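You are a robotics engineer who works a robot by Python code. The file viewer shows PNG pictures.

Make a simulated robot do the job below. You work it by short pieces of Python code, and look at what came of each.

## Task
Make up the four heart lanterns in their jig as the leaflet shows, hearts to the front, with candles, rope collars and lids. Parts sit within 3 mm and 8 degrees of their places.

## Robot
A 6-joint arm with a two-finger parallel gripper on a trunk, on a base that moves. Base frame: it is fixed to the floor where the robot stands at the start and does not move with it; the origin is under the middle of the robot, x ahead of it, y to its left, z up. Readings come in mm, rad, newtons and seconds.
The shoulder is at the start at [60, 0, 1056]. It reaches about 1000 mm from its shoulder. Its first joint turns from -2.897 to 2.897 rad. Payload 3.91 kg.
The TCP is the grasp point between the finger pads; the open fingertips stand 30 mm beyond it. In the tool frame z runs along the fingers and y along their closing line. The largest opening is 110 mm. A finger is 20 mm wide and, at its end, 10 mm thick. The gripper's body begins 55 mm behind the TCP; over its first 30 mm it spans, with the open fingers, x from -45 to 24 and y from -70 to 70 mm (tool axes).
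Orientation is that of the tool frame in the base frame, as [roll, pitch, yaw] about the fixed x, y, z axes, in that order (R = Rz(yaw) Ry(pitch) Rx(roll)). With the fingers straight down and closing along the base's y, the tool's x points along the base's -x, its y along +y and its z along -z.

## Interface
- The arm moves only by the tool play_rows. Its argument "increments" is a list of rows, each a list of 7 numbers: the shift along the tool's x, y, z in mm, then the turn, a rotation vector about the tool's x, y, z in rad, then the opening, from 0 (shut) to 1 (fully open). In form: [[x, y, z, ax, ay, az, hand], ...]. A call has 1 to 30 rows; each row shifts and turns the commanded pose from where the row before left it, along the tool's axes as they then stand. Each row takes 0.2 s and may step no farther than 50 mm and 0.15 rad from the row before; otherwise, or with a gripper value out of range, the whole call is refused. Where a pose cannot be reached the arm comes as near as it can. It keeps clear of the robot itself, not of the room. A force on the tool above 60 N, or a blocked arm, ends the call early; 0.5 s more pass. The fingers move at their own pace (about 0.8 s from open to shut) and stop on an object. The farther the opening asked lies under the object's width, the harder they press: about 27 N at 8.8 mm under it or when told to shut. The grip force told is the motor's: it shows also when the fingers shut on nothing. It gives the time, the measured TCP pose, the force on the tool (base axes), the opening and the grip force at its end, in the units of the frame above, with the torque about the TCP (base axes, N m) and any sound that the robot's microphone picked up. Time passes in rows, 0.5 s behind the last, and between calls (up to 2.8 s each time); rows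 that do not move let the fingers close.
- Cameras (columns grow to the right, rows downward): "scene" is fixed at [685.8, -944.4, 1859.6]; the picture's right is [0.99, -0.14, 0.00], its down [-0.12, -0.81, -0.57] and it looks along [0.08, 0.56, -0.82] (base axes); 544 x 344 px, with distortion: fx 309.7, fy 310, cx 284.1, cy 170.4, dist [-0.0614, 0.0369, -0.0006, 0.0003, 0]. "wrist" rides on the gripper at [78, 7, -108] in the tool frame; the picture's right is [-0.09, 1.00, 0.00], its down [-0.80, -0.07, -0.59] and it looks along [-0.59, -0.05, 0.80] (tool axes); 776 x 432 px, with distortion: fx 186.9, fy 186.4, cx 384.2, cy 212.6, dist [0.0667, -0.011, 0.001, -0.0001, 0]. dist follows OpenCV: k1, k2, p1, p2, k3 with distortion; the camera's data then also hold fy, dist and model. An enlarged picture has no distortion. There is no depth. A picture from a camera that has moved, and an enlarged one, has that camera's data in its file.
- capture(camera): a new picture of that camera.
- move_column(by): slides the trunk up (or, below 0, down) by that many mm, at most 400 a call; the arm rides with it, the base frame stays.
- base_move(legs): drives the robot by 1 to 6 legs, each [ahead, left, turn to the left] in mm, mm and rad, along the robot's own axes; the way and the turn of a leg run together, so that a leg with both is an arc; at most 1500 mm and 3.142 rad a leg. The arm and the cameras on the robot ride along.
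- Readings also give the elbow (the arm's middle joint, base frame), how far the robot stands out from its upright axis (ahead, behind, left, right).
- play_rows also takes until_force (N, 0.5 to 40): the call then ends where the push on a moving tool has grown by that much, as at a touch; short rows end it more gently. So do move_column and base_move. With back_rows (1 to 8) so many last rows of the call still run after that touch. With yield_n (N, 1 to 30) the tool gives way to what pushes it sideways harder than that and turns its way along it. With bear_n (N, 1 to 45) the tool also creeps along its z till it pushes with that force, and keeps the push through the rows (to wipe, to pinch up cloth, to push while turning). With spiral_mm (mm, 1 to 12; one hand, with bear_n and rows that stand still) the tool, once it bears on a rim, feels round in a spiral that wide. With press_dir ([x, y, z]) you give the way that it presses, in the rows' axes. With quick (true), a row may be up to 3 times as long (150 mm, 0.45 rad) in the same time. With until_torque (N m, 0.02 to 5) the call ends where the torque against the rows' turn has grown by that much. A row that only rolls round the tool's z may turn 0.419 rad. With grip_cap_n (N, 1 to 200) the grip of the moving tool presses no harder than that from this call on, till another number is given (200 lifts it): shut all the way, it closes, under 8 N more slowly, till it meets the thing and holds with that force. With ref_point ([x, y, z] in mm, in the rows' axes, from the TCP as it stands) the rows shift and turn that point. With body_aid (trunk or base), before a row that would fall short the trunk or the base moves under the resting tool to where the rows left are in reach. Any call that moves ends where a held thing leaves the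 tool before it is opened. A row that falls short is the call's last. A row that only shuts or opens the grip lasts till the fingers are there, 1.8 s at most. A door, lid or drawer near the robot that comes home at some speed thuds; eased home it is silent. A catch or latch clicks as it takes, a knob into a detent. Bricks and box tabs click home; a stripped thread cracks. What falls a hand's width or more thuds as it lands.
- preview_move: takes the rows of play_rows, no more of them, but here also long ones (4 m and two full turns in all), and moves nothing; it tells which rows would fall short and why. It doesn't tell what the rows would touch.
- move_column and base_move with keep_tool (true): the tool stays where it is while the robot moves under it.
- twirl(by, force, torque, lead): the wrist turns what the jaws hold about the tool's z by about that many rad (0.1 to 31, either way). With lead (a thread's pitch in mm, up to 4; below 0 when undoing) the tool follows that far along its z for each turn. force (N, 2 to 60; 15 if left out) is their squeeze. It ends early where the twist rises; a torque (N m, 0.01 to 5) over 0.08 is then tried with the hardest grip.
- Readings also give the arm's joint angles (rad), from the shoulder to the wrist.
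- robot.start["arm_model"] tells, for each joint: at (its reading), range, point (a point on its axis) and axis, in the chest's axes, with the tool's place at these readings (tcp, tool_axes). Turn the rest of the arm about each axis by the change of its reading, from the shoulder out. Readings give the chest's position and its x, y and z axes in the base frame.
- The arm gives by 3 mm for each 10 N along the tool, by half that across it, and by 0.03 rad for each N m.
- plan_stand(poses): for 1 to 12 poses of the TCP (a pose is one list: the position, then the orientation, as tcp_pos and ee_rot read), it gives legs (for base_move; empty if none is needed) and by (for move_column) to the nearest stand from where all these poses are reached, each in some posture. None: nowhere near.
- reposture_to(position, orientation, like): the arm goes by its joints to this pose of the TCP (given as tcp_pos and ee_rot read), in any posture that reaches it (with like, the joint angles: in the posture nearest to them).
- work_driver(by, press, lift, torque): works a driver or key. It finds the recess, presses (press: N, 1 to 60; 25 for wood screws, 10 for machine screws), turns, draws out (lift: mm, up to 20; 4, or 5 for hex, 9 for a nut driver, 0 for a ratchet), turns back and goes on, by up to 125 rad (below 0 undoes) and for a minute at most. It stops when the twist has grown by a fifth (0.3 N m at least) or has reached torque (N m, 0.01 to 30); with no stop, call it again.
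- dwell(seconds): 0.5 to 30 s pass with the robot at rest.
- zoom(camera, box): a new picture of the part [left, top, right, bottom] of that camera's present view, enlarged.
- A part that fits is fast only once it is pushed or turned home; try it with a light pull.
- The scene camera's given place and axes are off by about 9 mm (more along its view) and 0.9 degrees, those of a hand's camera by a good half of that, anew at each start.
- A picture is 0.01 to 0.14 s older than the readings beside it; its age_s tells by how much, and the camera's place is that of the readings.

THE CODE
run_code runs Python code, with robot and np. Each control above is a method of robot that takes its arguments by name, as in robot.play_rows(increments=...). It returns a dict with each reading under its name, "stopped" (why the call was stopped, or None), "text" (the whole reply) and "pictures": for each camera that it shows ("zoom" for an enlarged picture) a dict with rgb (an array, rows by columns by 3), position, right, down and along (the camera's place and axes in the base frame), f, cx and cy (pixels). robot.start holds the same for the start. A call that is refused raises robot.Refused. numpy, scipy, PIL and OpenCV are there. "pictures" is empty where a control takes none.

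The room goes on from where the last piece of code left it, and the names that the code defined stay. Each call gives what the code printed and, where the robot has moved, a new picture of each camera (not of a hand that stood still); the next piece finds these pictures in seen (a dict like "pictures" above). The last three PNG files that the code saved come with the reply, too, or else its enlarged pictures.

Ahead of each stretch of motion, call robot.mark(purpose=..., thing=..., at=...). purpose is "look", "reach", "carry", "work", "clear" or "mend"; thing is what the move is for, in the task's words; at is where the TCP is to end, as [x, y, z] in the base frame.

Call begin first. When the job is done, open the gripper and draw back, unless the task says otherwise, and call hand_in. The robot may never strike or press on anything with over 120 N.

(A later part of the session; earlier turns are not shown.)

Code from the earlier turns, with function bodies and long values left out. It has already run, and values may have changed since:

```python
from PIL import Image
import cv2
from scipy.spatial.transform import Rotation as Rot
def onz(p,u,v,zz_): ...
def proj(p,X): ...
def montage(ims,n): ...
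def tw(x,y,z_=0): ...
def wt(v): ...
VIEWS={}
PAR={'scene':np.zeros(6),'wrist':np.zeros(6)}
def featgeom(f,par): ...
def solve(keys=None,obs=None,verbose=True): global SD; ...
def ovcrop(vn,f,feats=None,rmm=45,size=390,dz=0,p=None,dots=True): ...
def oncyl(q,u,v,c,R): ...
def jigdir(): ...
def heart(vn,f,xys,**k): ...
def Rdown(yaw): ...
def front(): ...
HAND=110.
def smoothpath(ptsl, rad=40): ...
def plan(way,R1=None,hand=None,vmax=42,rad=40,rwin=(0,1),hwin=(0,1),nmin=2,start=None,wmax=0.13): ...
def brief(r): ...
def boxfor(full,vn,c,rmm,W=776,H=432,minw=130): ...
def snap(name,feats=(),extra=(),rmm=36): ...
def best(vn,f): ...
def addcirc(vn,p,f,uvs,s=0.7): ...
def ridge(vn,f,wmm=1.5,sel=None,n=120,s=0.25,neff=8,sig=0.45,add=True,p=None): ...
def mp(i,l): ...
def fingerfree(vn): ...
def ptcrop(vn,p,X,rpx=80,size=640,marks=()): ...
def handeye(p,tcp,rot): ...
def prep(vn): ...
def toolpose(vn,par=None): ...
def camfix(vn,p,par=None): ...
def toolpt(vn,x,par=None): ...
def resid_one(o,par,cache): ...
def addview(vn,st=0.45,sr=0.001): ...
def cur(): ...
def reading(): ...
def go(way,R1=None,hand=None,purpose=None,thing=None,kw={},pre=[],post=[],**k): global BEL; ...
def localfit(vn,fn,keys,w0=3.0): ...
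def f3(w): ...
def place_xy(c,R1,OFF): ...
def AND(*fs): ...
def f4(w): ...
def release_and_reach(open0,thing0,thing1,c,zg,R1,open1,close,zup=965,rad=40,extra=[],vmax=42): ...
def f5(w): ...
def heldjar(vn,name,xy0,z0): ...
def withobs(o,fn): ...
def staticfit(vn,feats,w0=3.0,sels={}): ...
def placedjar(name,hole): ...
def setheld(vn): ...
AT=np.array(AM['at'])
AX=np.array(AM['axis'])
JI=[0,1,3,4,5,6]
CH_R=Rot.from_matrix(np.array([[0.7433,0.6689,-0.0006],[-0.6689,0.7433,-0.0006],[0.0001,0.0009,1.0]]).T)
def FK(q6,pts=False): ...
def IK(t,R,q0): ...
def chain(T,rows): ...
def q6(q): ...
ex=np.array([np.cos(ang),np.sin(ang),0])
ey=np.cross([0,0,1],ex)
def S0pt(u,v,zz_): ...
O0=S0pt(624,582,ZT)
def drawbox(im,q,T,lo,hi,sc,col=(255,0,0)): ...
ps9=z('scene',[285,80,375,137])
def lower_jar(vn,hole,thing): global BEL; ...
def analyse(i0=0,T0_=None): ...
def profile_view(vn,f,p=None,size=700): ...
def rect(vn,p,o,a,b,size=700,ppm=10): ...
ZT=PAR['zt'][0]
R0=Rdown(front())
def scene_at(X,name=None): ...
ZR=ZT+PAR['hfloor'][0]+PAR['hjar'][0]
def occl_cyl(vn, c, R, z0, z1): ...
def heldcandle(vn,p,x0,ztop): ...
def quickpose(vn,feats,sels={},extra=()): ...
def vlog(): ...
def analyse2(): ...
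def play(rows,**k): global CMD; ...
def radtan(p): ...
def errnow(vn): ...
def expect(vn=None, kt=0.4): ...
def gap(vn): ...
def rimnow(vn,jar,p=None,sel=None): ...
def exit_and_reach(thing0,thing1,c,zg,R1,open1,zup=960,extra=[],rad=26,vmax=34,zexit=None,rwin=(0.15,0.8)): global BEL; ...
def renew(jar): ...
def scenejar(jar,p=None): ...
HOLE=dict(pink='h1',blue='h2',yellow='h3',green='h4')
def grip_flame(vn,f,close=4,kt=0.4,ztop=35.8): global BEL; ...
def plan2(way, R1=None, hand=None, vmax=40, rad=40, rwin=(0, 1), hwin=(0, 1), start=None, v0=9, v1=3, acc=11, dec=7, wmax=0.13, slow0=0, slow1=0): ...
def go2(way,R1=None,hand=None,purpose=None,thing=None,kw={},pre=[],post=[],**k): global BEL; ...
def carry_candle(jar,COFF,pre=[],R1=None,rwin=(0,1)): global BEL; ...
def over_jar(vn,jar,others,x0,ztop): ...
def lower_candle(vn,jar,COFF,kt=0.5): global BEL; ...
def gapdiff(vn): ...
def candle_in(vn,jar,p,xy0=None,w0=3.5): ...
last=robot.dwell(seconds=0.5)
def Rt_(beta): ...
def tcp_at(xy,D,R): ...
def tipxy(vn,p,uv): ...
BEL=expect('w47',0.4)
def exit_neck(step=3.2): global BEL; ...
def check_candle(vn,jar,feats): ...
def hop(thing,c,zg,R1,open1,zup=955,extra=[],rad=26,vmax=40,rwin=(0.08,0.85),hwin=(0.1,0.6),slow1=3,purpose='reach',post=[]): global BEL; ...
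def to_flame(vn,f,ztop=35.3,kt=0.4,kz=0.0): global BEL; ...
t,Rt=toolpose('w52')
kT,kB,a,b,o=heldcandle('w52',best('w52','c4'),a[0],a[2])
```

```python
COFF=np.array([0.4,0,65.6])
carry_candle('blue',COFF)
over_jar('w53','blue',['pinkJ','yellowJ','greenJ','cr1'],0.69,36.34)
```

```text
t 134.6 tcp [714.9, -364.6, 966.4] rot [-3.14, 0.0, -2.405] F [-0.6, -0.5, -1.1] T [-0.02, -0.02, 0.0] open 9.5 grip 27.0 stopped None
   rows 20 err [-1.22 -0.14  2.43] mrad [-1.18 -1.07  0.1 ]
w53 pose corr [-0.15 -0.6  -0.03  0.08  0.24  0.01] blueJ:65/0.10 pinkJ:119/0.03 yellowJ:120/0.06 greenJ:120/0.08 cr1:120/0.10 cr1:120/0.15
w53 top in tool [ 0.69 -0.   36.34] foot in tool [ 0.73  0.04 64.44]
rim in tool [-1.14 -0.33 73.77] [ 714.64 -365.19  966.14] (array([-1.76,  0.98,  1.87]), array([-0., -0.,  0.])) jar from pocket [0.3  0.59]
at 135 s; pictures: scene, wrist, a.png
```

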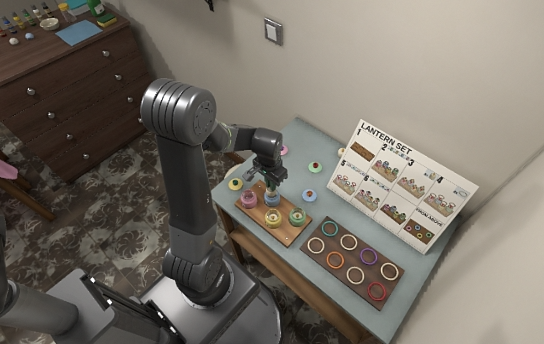

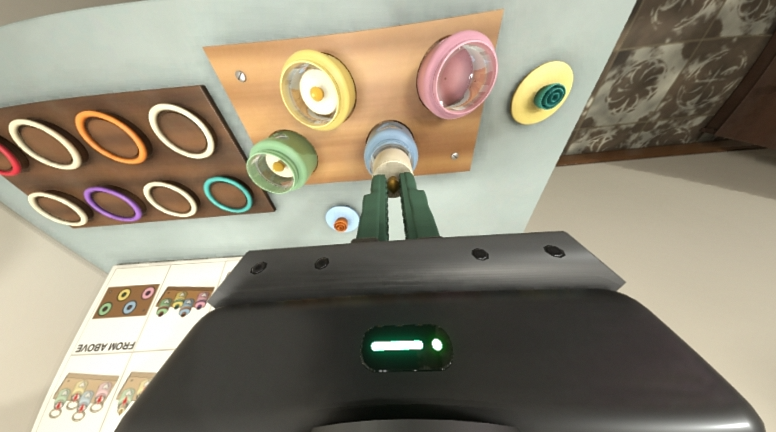

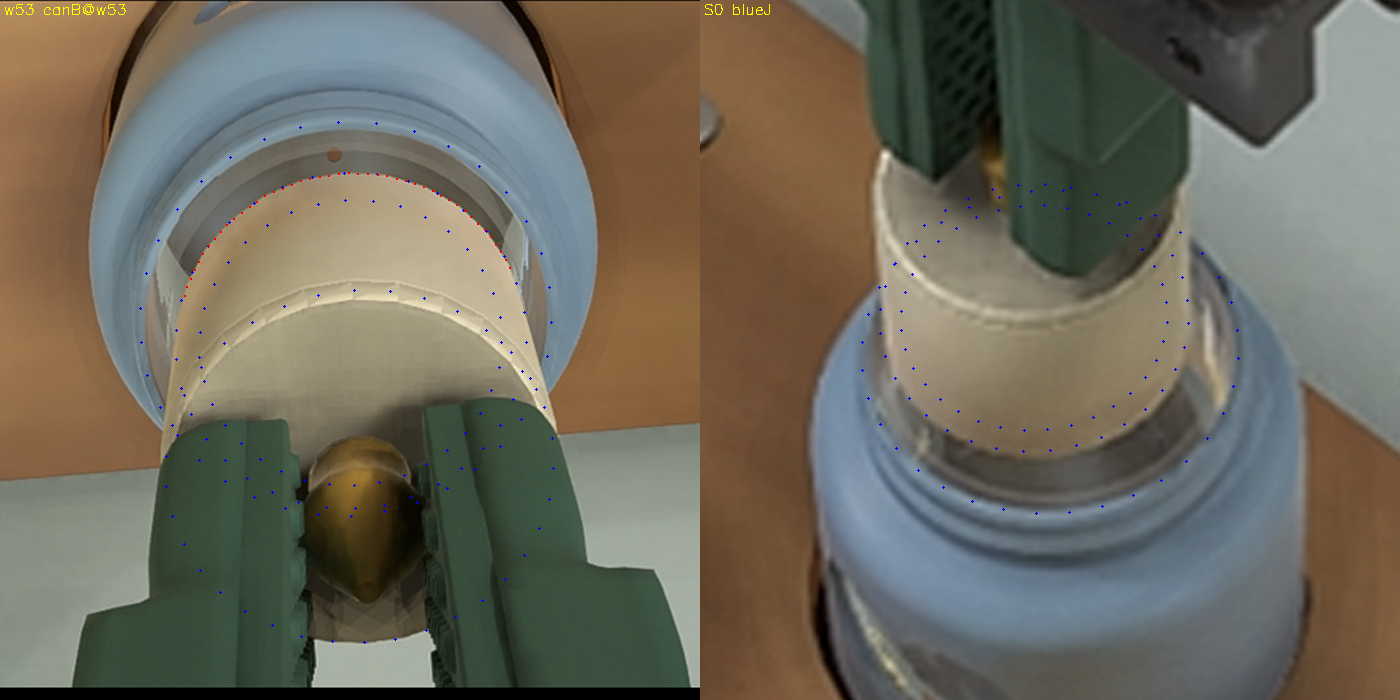

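```python
BIAS=np.array([-0.8,0,0.0])
def candle_half(vn,jar,COFF,kt=0.5):
    global BEL
    BEL=expect(vn,kt); t,Rt=BEL; rim=featgeom(jar+'J',PAR)[0]; d=rim-(t+Rt.apply(COFF*[1,1,0]+[0,0,50])); print(d[:2])
    go2([t+[d[0],d[1],-2.5],np.r_[t[:2]+d[:2],ZR+35]],None,None,'carry','candle',vmax=4.5,rad=1.5,v0=2.5,acc=1,v1=2.5,dec=2,kw=dict(until_force=3))
candle_half('w53','blue',COFF)
t,Rt=quickpose('w54',['pinkJ','yellowJ','greenJ','cr1'],extra=[[325,130,455,202]]); print(t,errnow('w54')); k,o=rimnow('w54','blue')
```

```text
[0.53 0.43]
t 136.9 tcp [717.8, -362.1, 926.1] rot [-3.14, 0.002, -2.405] F [-1.5, 0.2, -0.3] T [0.01, -0.01, 0.01] open 9.5 grip 27.2 stopped None
   rows 9 err [ 1.73  2.33 -1.27] mrad [ 0.68 -1.66 -0.65]
w54 pose corr [-0.63 -0.68  0.73 -0.25  0.06  0.32] pinkJ:120/0.04 yellowJ:120/0.05 greenJ:119/0.11 cr1:120/0.10 cr1:120/0.16
[ 717.05 -363.16  926.92] (array([ 0.67,  0.51, -0.17]), array([-0., -0.,  0.]))
w54 jar at [ 715.55 -364.52] in tool [ 2.06  0.06 34.55]
at 137 s; pictures: scene, wrist, a.png
```

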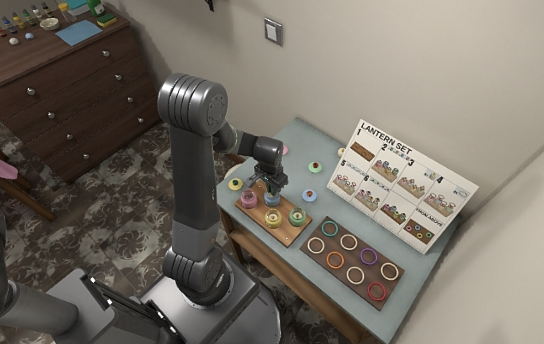

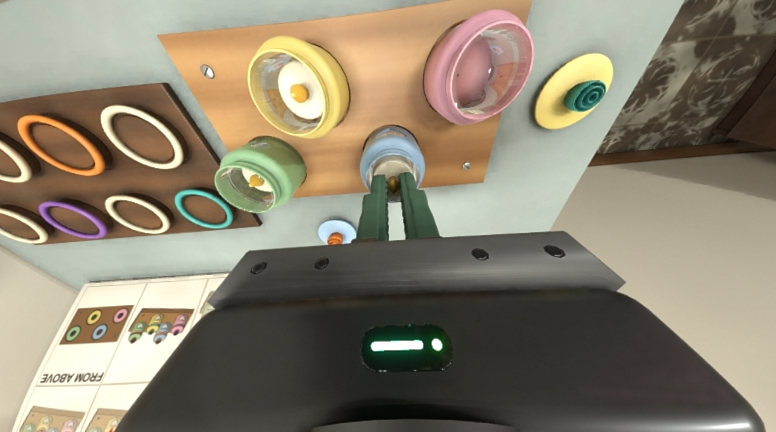

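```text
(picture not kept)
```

```python
def candle_down(vn,k,hole,COFF,keep=0.55):
    global BEL
    A=toolpose(vn); E=expect(); BEL=(keep*A[0]+(1-keep)*E[0],A[1]); t,Rt=BEL; tgt=0.7*PAR[k]+0.3*PAR[hole]; d=tgt-(t+Rt.apply(COFF*[1,1,0]+[0,0,35]))[:2]; print(d); zend=ZR-60+3.3+COFF[2]
    go2([t+[d[0],d[1],-1.5],np.r_[t[:2]+d,zend-0.8]],None,None,'carry','candle',vmax=3.5,rad=0.8,v0=1.2,acc=0.8,v1=1.3,dec=2,slow1=2.5,kw=dict(until_force=3),post=[HAND]*2)
def seated(vn,jar,feats,x0):
    t,Rt=quickpose(vn,feats,extra=[[325,140,455,212]]); print(t,errnow(vn),'candle foot above jar bottom',t[2]-COFF[2]-(ZR-60)); k,o=rimnow(vn,jar)
    cc=(t+Rt.apply([x0,0,60]))[:2]; print('candle from jar',cc-PAR[k],'from pocket',cc-PAR[HOLE[jar]]); return k
candle_down('w54',k,'h2',COFF)
k=seated('w55','blue',['pinkJ','yellowJ','greenJ','cr1'],0.7)
```

```text
[-1.04 -0.66]
t 139.7 tcp [717.2, -365.1, 902.0] rot [3.141, 0.002, -2.405] F [0.0, 0.6, 2.5] T [0.04, -0.02, 0.01] open 9.5 grip 26.7 stopped None mean force: [0.3, 0.13, 2.06]
   rows 13 err [ 1.43 -0.63  1.53] mrad [ 2.41  0.88 -0.51]
w55 pose corr [ 0.06 -0.2   0.47 -0.67 -0.57 -0.09] pinkJ:120/0.03 yellowJ:120/0.04 greenJ:117/0.08 cr1:120/0.10 cr1:120/0.19
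[ 716.55 -365.43  902.24] (array([-0.22, -0.99,  1.67]), array([ 0., -0.,  0.])) candle foot above jar bottom 4.26188493267
w55 jar at [ 715.77 -364.89] in tool [0.23 0.94 9.86]
candle from jar [ 0.39 -1.  ] from pocket [ 0.65 -0.57]
at 140 s; pictures: scene, wrist, a.png
```

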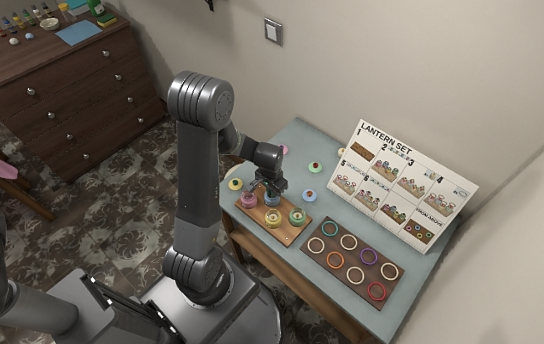

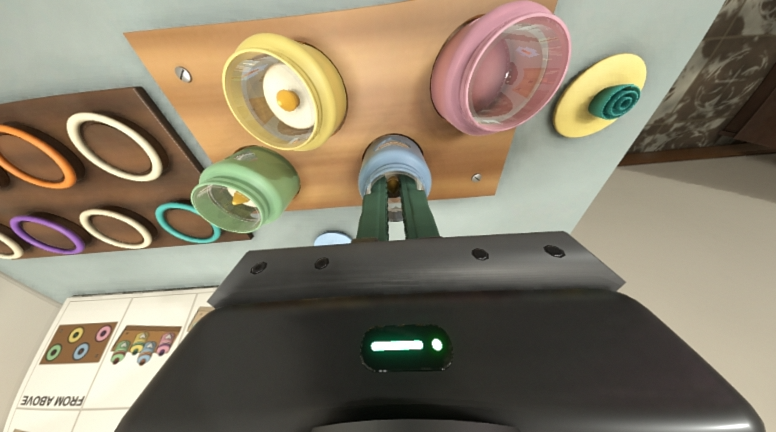

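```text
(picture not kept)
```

```python
robot.mark(purpose='clear',thing='candle',at=[float(x) for x in toolpose('w55')[0]+[0,0,25]])
play([[0,0,0,0,0,0,12.0/110]]*4)
snap('w56',[],extra=[[325,140,455,212]]); gapdiff('w56')
montage([Image.fromarray(gap(v)['rgb']).crop((200,100,620,436)).resize((840,672),Image.BICUBIC).point(lambda v:int(255*(v/255)**0.6)) for v in ('w55','w56')],2).save('a.png')
```

```text
t 140.9 tcp [717.6, -364.8, 901.4] rot [-3.14, 0.002, -2.405] F [-0.2, -0.1, 0.5] T [0.0, 0.0, 0.0] open 11.4 grip 0.2 stopped None mean force: [-0.43, -0.03, 1.88]
w56 reading 11.4 gap 11.18
at 141 s; pictures: scene, wrist, a.png
```

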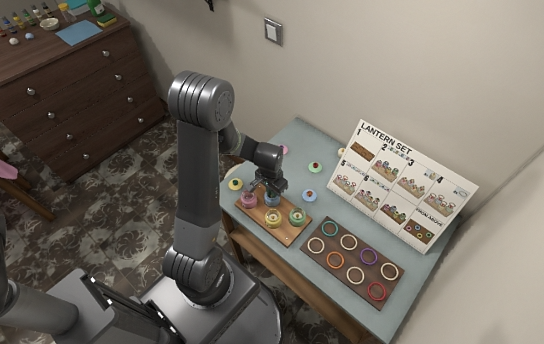

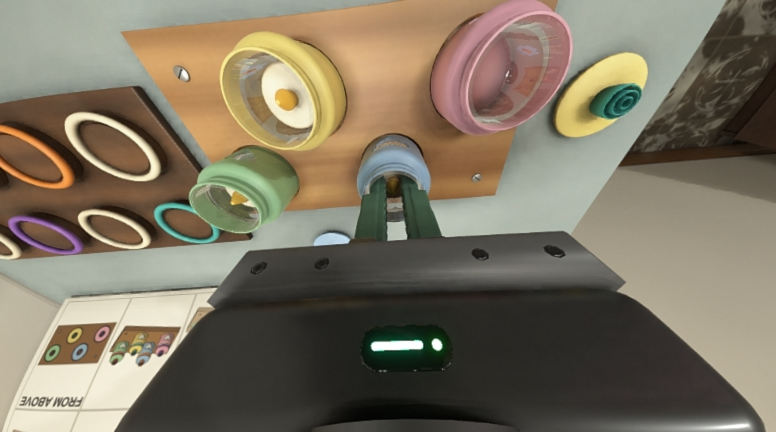

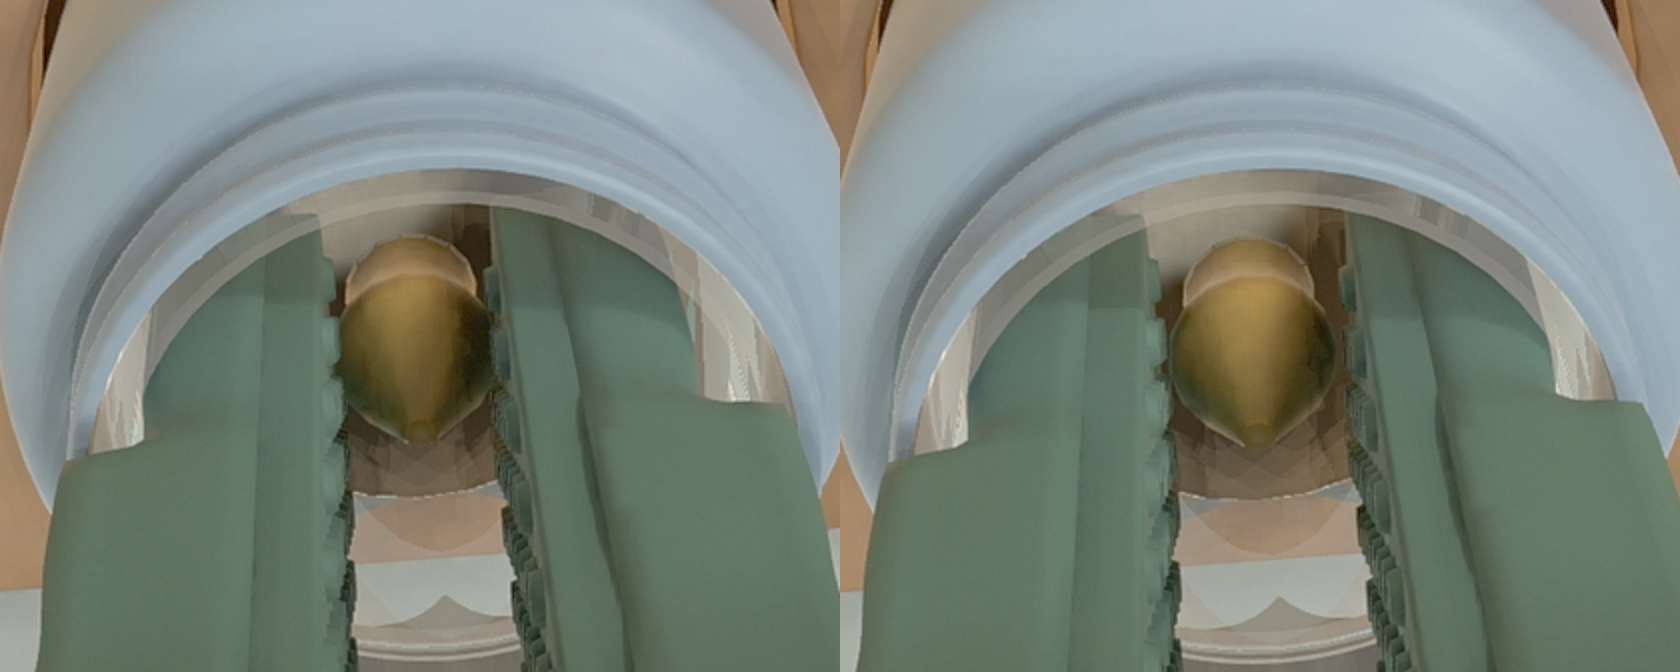

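```python
BEL=expect(); t,Rt=BEL
go([t+[0,0,9]],None,None,'clear','candle',vmax=3)
t,Rt=quickpose('w57',['pinkJ','yellowJ','greenJ'],extra=[[325,140,455,212]]); print(t,errnow('w57')); k,o=rimnow('w57','blue')
ps=scene_at(featgeom('blueJ',PAR)[0])
montage([Image.fromarray(gap('w57')['rgb']).crop((200,50,620,386)).resize((840,672),Image.BICUBIC).point(lambda v:int(255*(v/255)**0.6)),ovcrop('S0',k,[k,'h2'],rmm=50,size=672,p=ps,dz=-20)],2).save('a.png')
```

```text
t 142.4 tcp [716.1, -364.2, 909.9] rot [3.141, 0.002, -2.405] F [-0.1, -0.7, -1.0] T [0.0, 0.02, -0.06] open 11.3 grip 0.1 stopped None
   rows 6 err [0.68 1.05 0.33] mrad [ 1.78 -1.08  0.1 ]
w57 pose corr [ 0.37 -0.5   0.06 -0.28 -0.32  0.18] pinkJ:120/0.04 yellowJ:120/0.04 greenJ:119/0.08
[ 716.72 -364.45  910.07] (array([ 0.65, -0.49,  0.5 ]), array([ 0., -0.,  0.]))
w57 jar at [ 716.11 -365.05] in tool [ 0.89 -0.02 17.69]
at 142 s; pictures: scene, wrist, a.png
```

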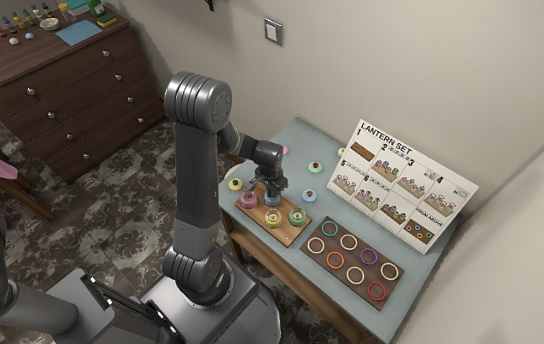

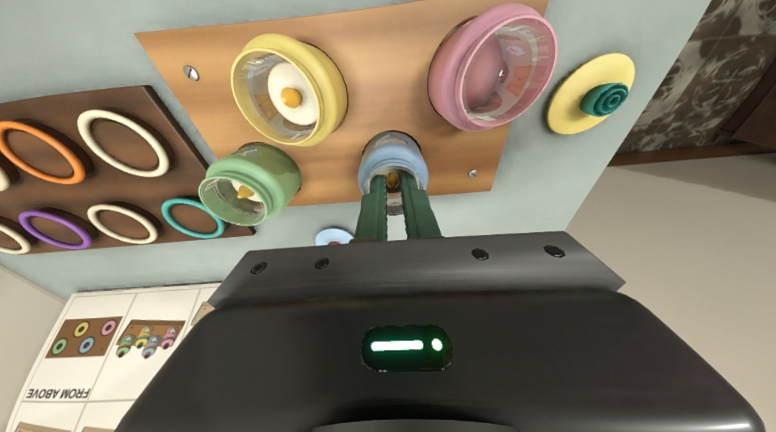

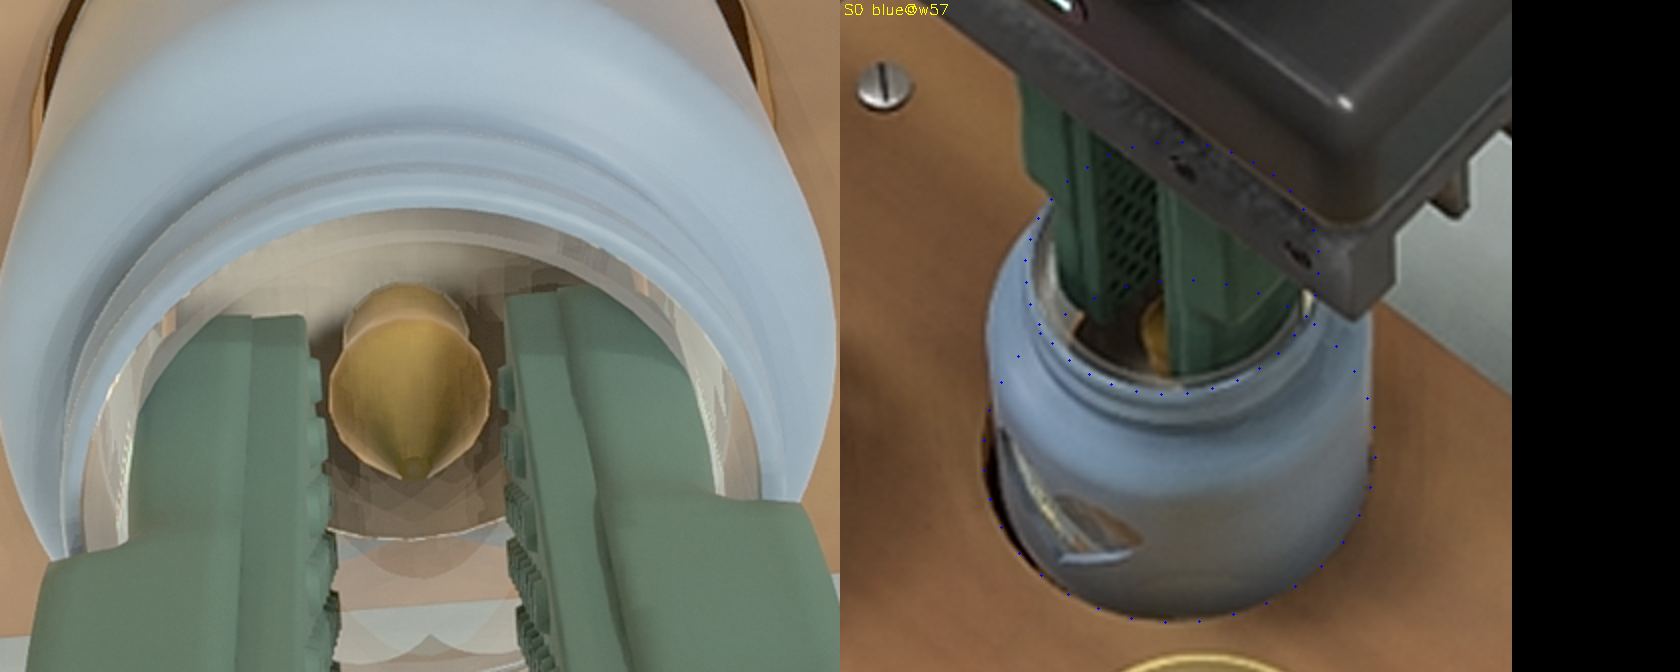

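```python
exit_neck(); renew('blue')
check_candle('w58','blue',['pinkJ','yellowJ','greenJ'])
def wristframe(T_,q=None):
    qq=IK(*T_,q if q is not None else q6(last['joint angles'])); (t,R),P_=FK(qq,True)
    q5=qq.copy(); q5[5]=AT[6]-0; 
    # frame of the last link before the roll joint: z along the tool, y along joint 5's axis
    Rz=Rot.identity()
    for qi,j in zip(qq[:4],JI[:4]): Rz=Rz*Rot.from_rotvec(AX[j]/np.linalg.norm(AX[j])*(qi-AT[j]))
    a5=(CH_R*Rz).apply(AX[5]/np.linalg.norm(AX[5])); zt=R.apply([0,0,1]); return t,Rot.from_matrix(np.stack([np.cross(a5,zt),a5,zt],1)),qq
T9=toolpose('w9'); W9=wristframe(T9,[0,0.9,0.8,0,1.4,-0.4])
pw_=scene_at(toolpose('w58')[0]+[0,0,170]); W58=wristframe(toolpose('w58'))
ims=[]
for p,T_,W_ in ((ps9,T9,W9),(pw_,toolpose('w58'),W58)):
    im=cv2.resize(p['rgb'],None,fx=2,fy=2,interpolation=cv2.INTER_CUBIC); im=(255*(im/255)**0.6).astype(np.uint8); q=camfix('S0',p)
    drawbox(im,q,T_,(-24,-62,-112),(24,62,-55),2)
    for yy in (-42,42):
        a=np.linspace(0,6.283,40); C_=np.stack([40*np.cos(a),0*a+yy,-205+40*np.sin(a)],1); uv=(proj(q,W_[0]+W_[1].apply(C_))+.5)*2-.5
        cv2.polylines(im,[np.round(uv).astype(np.int32)],True,(0,255,0),1)
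        u=(proj(q,W_[0]+W_[1].apply([0,yy,-205]))[0]+.5)*2-.5; cv2.drawMarker(im,tuple(np.round(u).astype(int)),(0,255,0),0,9)
    ims.append(Image.fromarray(im))
montage(ims,1).save('b.png'); print(W9[1].apply([0,1,0])@ex)
```

```text
t 143.9 tcp [716.6, -363.9, 926.5] rot [3.141, 0.002, -2.405] F [-0.2, 0.2, 0.9] T [0.01, 0.0, 0.0] open 11.4 grip 0.1 stopped None
w58 pose corr [ 0.05 -0.51  0.19 -0.36 -0.28  0.36] pinkJ:120/0.04 yellowJ:120/0.05 greenJ:119/0.07
w58 jar at [ 716.17 -365.28] in tool [ 0.96  0.09 34.56]
candle from jar [0.69 0.54] from pocket [1.35 0.58] jar from pocket [0.66 0.04]
-0.9831470314081975
at 144 s; pictures: scene, wrist, a.png, b.png
```

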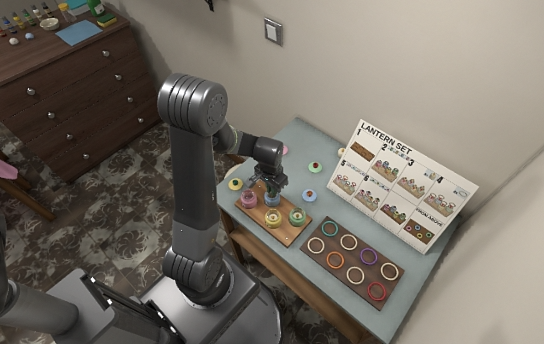

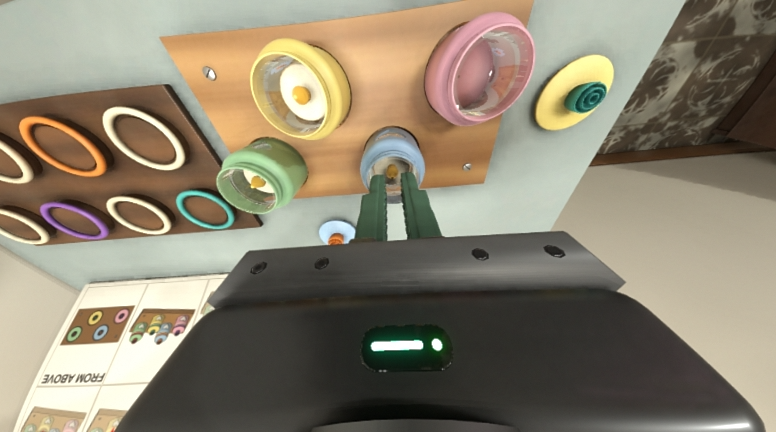

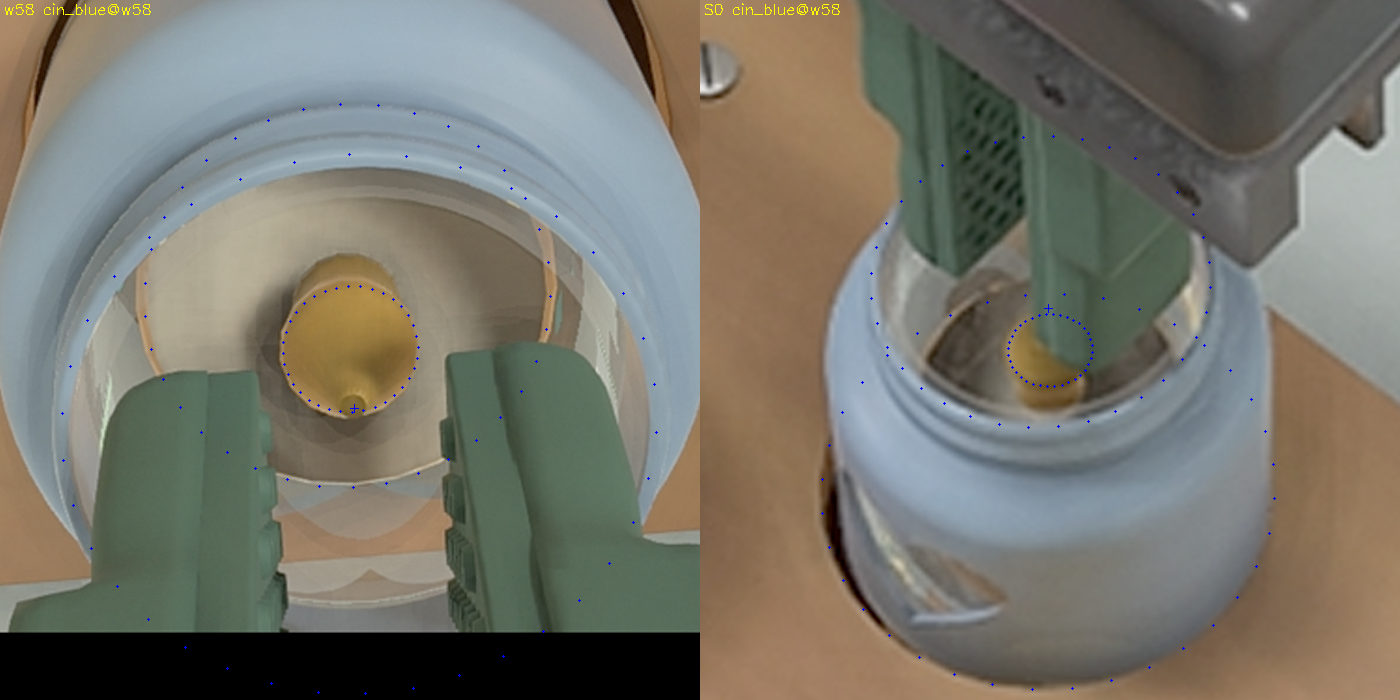

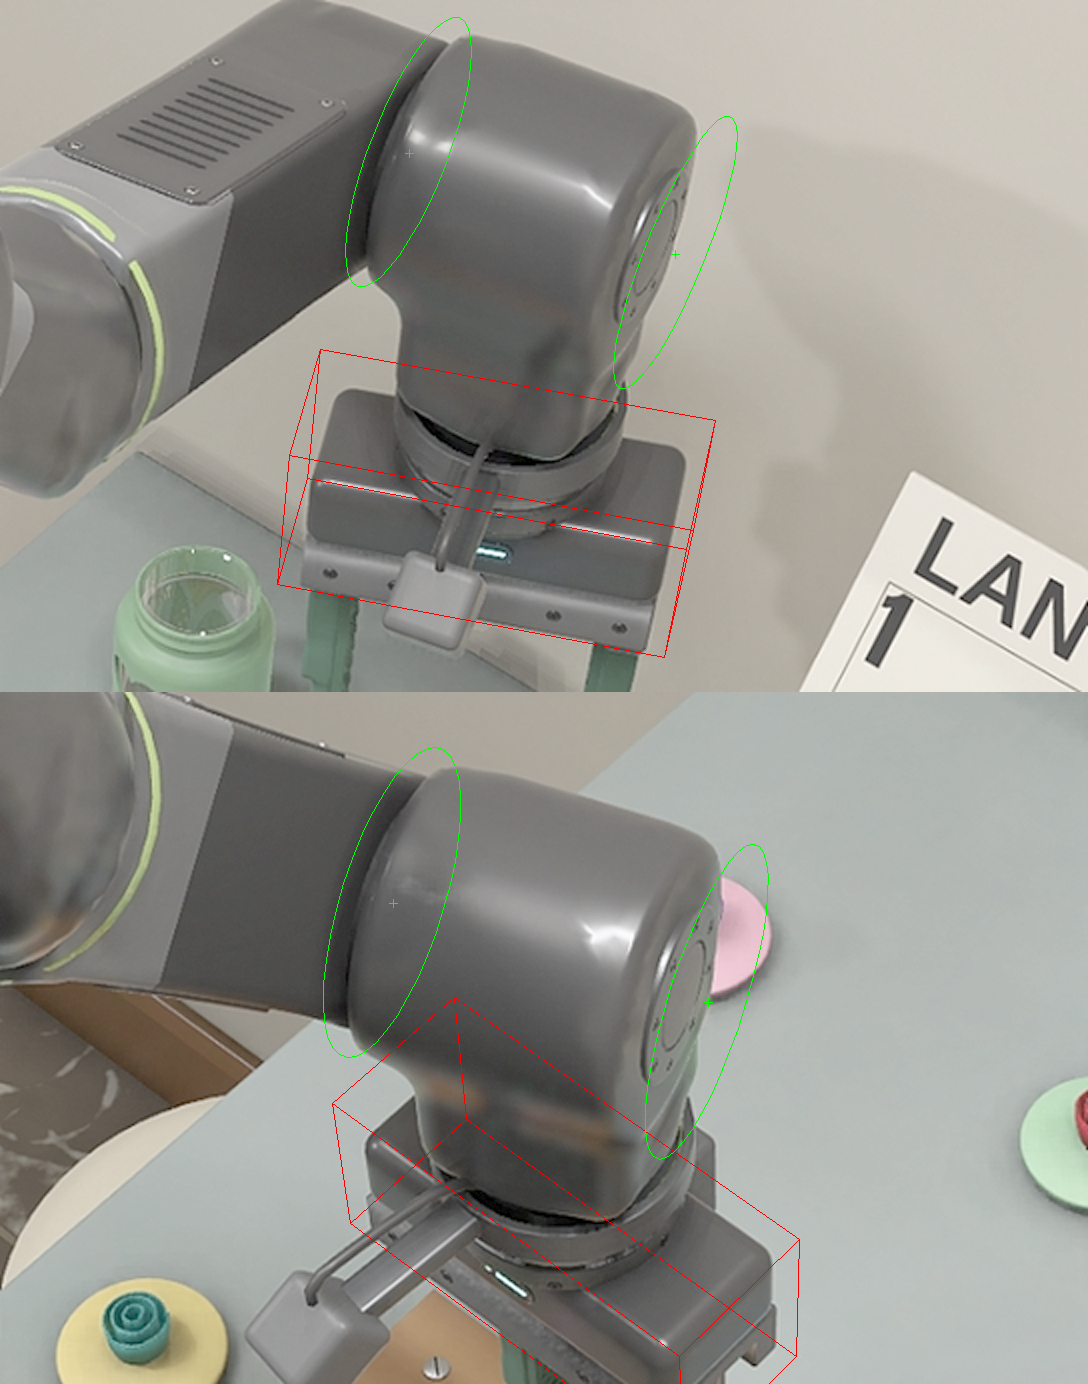

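```python
q9=camfix('S0',ps9); print('leaflet TL',wt(onz(q9,913/2-.25,470/2-.25,1083)),wt(onz(q9,913/2-.25,470/2-.25,1078)))
q=camfix('w9',VIEWS['w9']['tiles'][-2]); print('stand plate corner',wt(onz(q,576,360,ZT+4)),'prop foot',wt(onz(q,386,280,ZT+4)), 'table back edge',wt(onz(q,400,365,ZT)))
f13=VIEWS['w13']['full']; im=Image.fromarray(f13['rgb']).crop((500,0,776,110)).resize((1104,440),Image.BICUBIC); im.save('a.png')
q=camfix('w13',f13)
col=f13['rgb'][20:90,560].astype(int); print([(i+20,tuple(c)) for i,c in enumerate(col) if 28<i<45])
for v in (53,56,59): print(v,[wt(onz(q,560,v,h)).round() for h in (0,80)])
```

```text
leaflet TL [ 332.11  474.15 1083.  ] [ 330.2   479.04 1078.  ]
stand plate corner [331.32 511.64 823.9 ] prop foot [412.84 502.03 823.9 ] table back edge [418.32 549.67 819.9 ]
[(49, (np.int64(76), np.int64(59), np.int64(42))), (50, (np.int64(81), np.int64(61), np.int64(42))), (51, (np.int64(82), np.int64(59), np.int64(40))), (52, (np.int64(83), np.int64(58), np.int64(38))), (53, (np.int64(84), np.int64(58), np.int64(37))), (54, (np.int64(83), np.int64(58), np.int64(37))), (55, (np.int64(94), np.int64(72), np.int64(53))), (56, (np.int64(102), np.int64(83), np.int64(66))), (57, (np.int64(73), np.int64(57), np.int64(40))), (58, (np.int64(98), np.int64(85), np.int64(69))), (59, (np.int64(134), np.int64(125), np.int64(107))), (60, (np.int64(143), np.int64(135), np.int64(116))), (61, (np.int64(144), np.int64(137), np.int64(117))), (62, (np.int64(146), np.int64(139), np.int64(119))), (63, (np.int64(146), np.int64(139), np.int64(119))), (64, (np.int64(147), np.int64(140), np.int64(119)))]
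53 [array([-565.,  551.,    0.]), array([-512.,  538.,   80.])]
56 [array([-567.,  560.,    0.]), array([-514.,  546.,   80.])]
59 [array([-570.,  570.,    0.]), array([-516.,  555.,   80.])]
at 144 s; pictures: a.png
```

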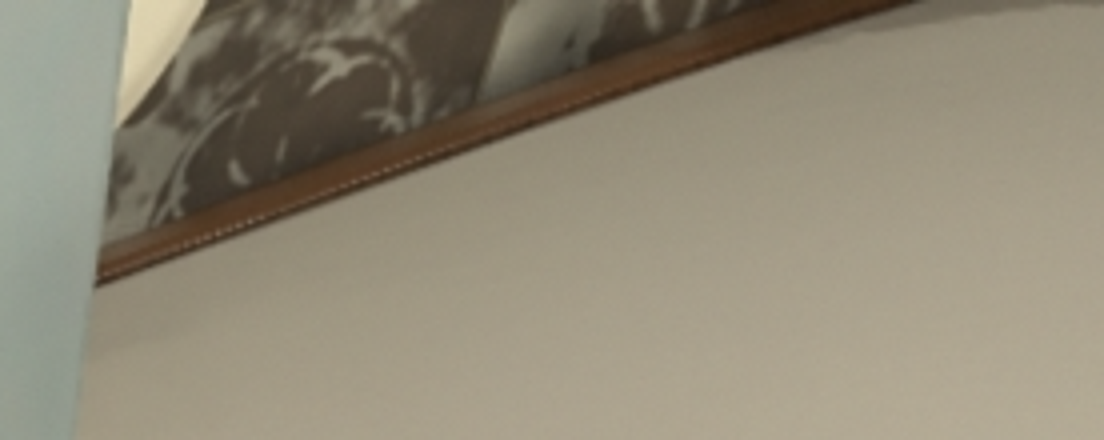

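```python
RL=Rot.from_rotvec(ey*np.radians(-2))*R0; print(RL.apply([0,0,1])@ex)
c1t=wt(np.r_[PAR['c1'],0]); print(c1t)
BEL=expect(); t,Rt=BEL
way=[np.r_[t[:2],950],tw(232,430,935),tw(252,487,917)]
rows,X,Rs=plan2(way,RL,30,vmax=40,rad=[20,50],rwin=(0.1,0.8),hwin=(0.1,0.6),v1=5); print(robot.preview_move(increments=rows)['text']); print([wt(x).round() for x in X])
go2(way,RL,30,'reach','candle',vmax=40,rad=[20,50],rwin=(0.1,0.8),hwin=(0.1,0.6),v1=5)
snap('w59',['c1','lidG','lidP']); staticfit('w59',['c1','lidG','lidP'])
t,Rt=toolpose('w59'); print(wt(t),errnow('w59'))
pa=scene_at(t+[0,0,170]); pb=scene_at(t+[0,0,20])
montage([Image.fromarray(p['rgb']).resize((1088,692),Image.BICUBIC) for p in (pa,pb)],1).save('a.png')
```

```text
0.03489949670250086
[286.3  493.64   0.  ]
every row is in reach
[array([217., 133., 926.]), array([217., 134., 940.]), array([219., 156., 949.]), array([221., 191., 947.]), array([224., 230., 945.]), array([226., 269., 943.]), array([229., 308., 941.]), array([231., 347., 939.]), array([234., 386., 937.]), array([238., 420., 934.]), array([244., 447., 929.]), array([250., 467., 923.]), array([255., 481., 919.]), array([257., 488., 917.])]
t 146.9 tcp [1004.4, -156.4, 917.5] rot [-3.105, -0.001, -2.403] F [-0.4, 0.9, 0.8] T [0.01, 0.0, -0.01] open 30.3 grip 0.1 stopped None
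   rows 13 err [-1.33  0.07  0.5 ] mrad [-1.91 -0.41  2.1 ]
not seen lidG
not seen lidP
w59 pose corr [-0.1  -0.14 -0.33 -0.01  0.1  -0.03] c1:89/0.18
[255.73 486.1  917.19] (array([-2.55,  1.3 ,  0.19]), array([-0., -0.,  0.]))
at 147 s; pictures: scene, wrist, a.png
```

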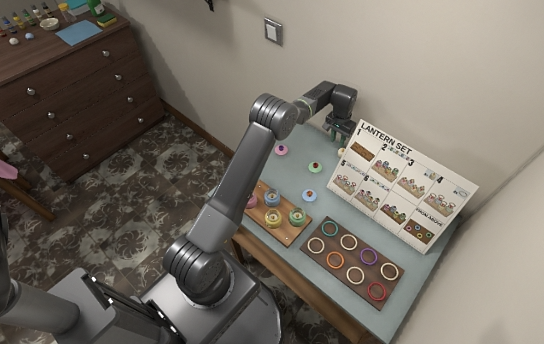

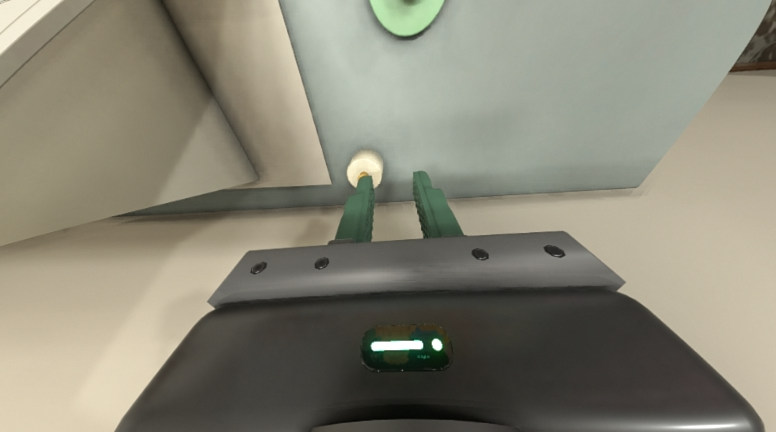

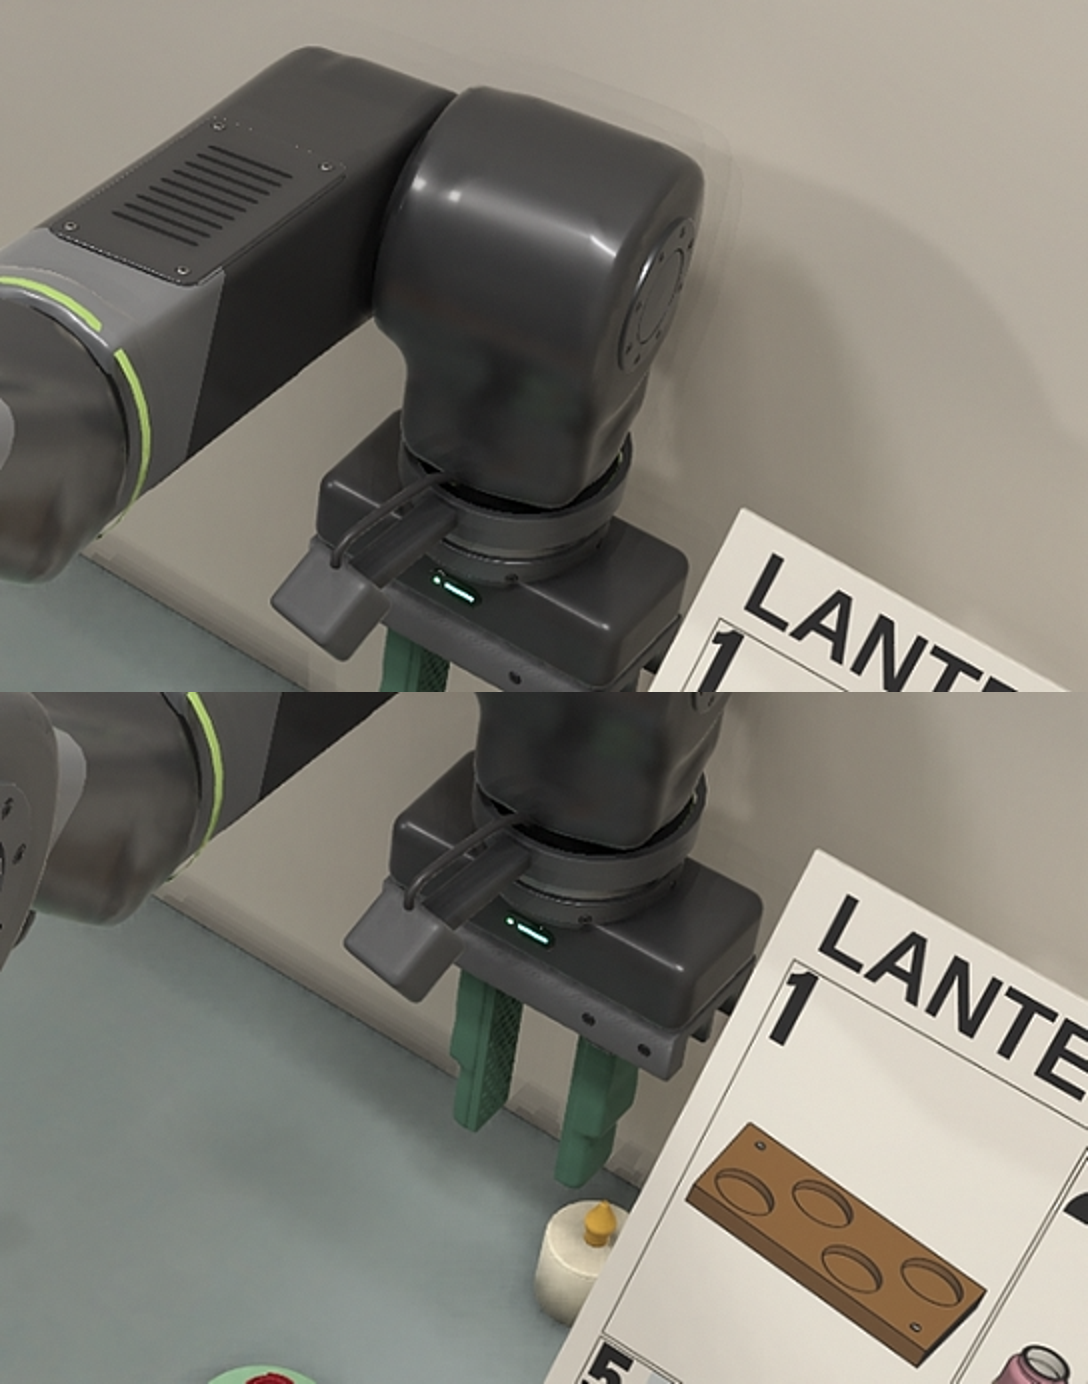

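```python
def tw(x,y,z_=0): 
    v=O0+x*ex+y*ey; v[2]=z_; return v
BEL=expect('w59',0.4); t,Rt=BEL
g=np.r_[PAR['c1'],ZT+29.3+35.3-27]-Rt.apply([0,0,27]); print(wt(g))
go2([np.r_[g[:2],909],g+[0,0,8]],None,None,'reach','candle',vmax=4.9,rad=7,v0=4,v1=2.5,kw=dict(until_force=4))
snap('w60',['c1']); staticfit('w60',['c1'])
t,Rt=toolpose('w60'); print(wt(t),errnow('w60'),'flame in tool',Rt.inv().apply(np.r_[PAR['c1'],ZT+38]-t))
pa=scene_at(t+[0,0,170])
montage([Image.fromarray(pa['rgb']).resize((816,519),Image.BICUBIC),ovcrop('w60','c1',rmm=30,size=519)],2).save('a.png')
```

```text
[285.32 493.65 884.48]
t 149.5 tcp [1029.6, -173.6, 891.5] rot [-3.101, 0.0, -2.404] F [-0.5, 0.1, -0.5] T [-0.04, 0.0, 0.0] open 30.3 grip 0.1 stopped None
   rows 10 err [ 0.65 -0.08 -0.98] mrad [-2.96 -3.47 -0.12]
w60 pose corr [-0.08  0.68 -0.06  0.13  0.06  0.  ] c1:85/0.10
[285.34 494.09 891.7 ] (array([-0.62,  0.45, -0.73]), array([-0., -0.,  0.])) flame in tool [ 0.44  0.37 33.81]
at 149 s; pictures: scene, wrist, a.png
```

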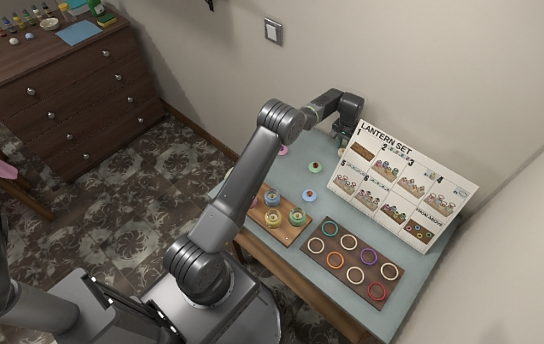

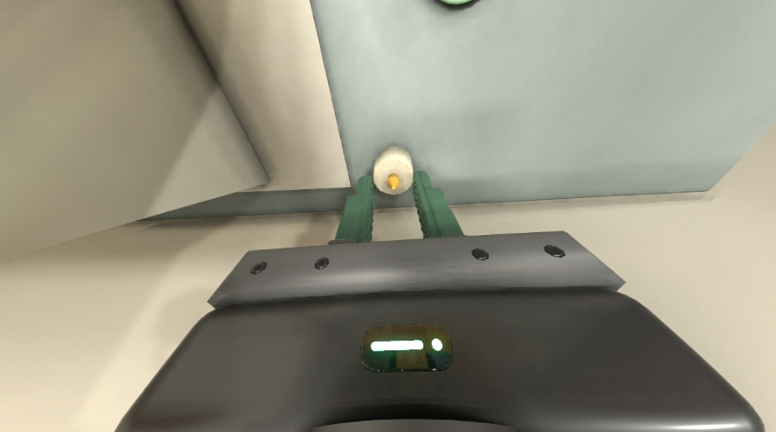

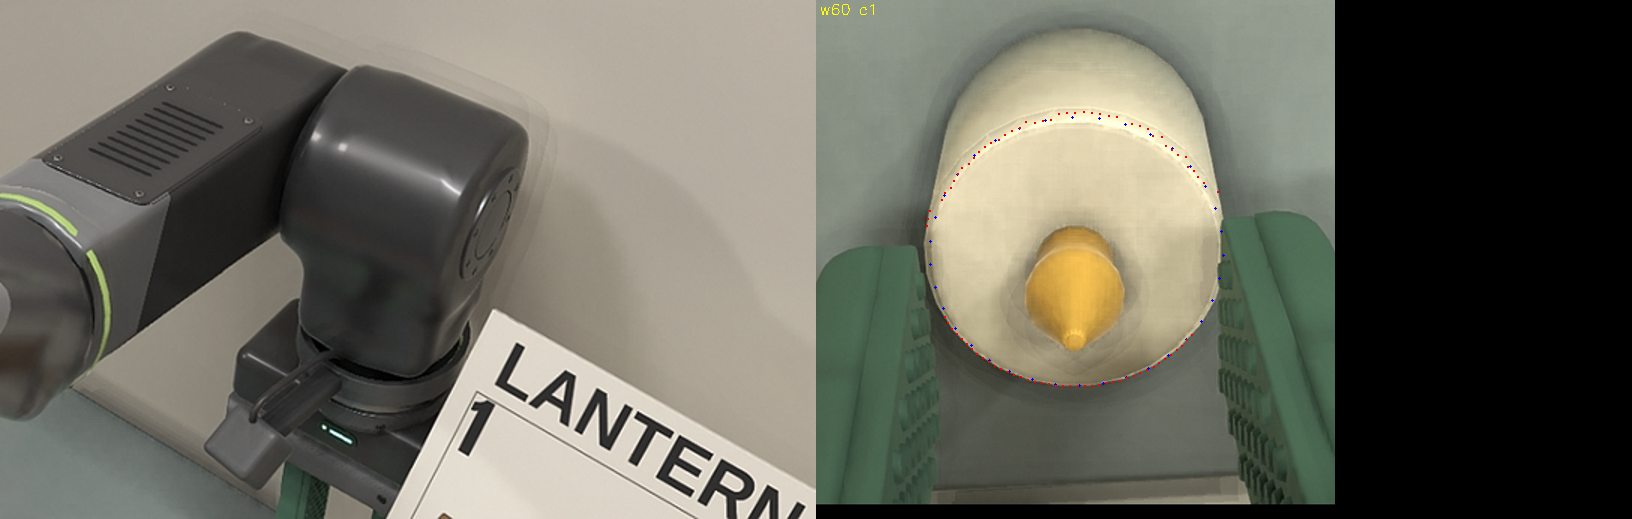

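```python
BEL=expect('w60',0.6); t,Rt=BEL
g=np.r_[PAR['c1'],ZT+29.3+35.6-27]-Rt.apply([0,0,27]); print(g-t)
go([g],None,22,'reach','candle',vmax=3.5,post=[0])
snap('w61',['c1']); VIEWS['w61']['by']
t,Rt=toolpose('w61'); a=Rt.inv().apply(featgeom('c1',PAR)[0]-t); print('c1 in tool',a,wt(t),errnow('w61'))
kT,kB,a,b,o=heldcandle('w61',best('w61','c1'),a[0],a[2]); withobs(o,lambda:ovcrop('w61',kT,[kT,kB],30,size=700)).save('a.png')
```

```text
[-0.37 -0.03 -7.53]
t 151.3 tcp [1029.9, -172.2, 885.9] rot [-3.104, -0.003, -2.404] F [-0.7, -0.5, 0.6] T [0.02, 0.03, 0.04] open 8.8 grip 27.5 stopped None
   rows 5 err [0.98 1.3  1.12] mrad [-1.95  2.04  0.31]
c1 in tool [ 1.37  0.2  36.09] [285.17 495.13 885.27] (array([0.71, 0.4 , 0.38]), array([-0.,  0.,  0.]))
w61 top in tool [ 1.37  0.   36.09] foot in tool [ 1.59  1.22 64.14]
at 151 s; pictures: scene, wrist, a.png
```

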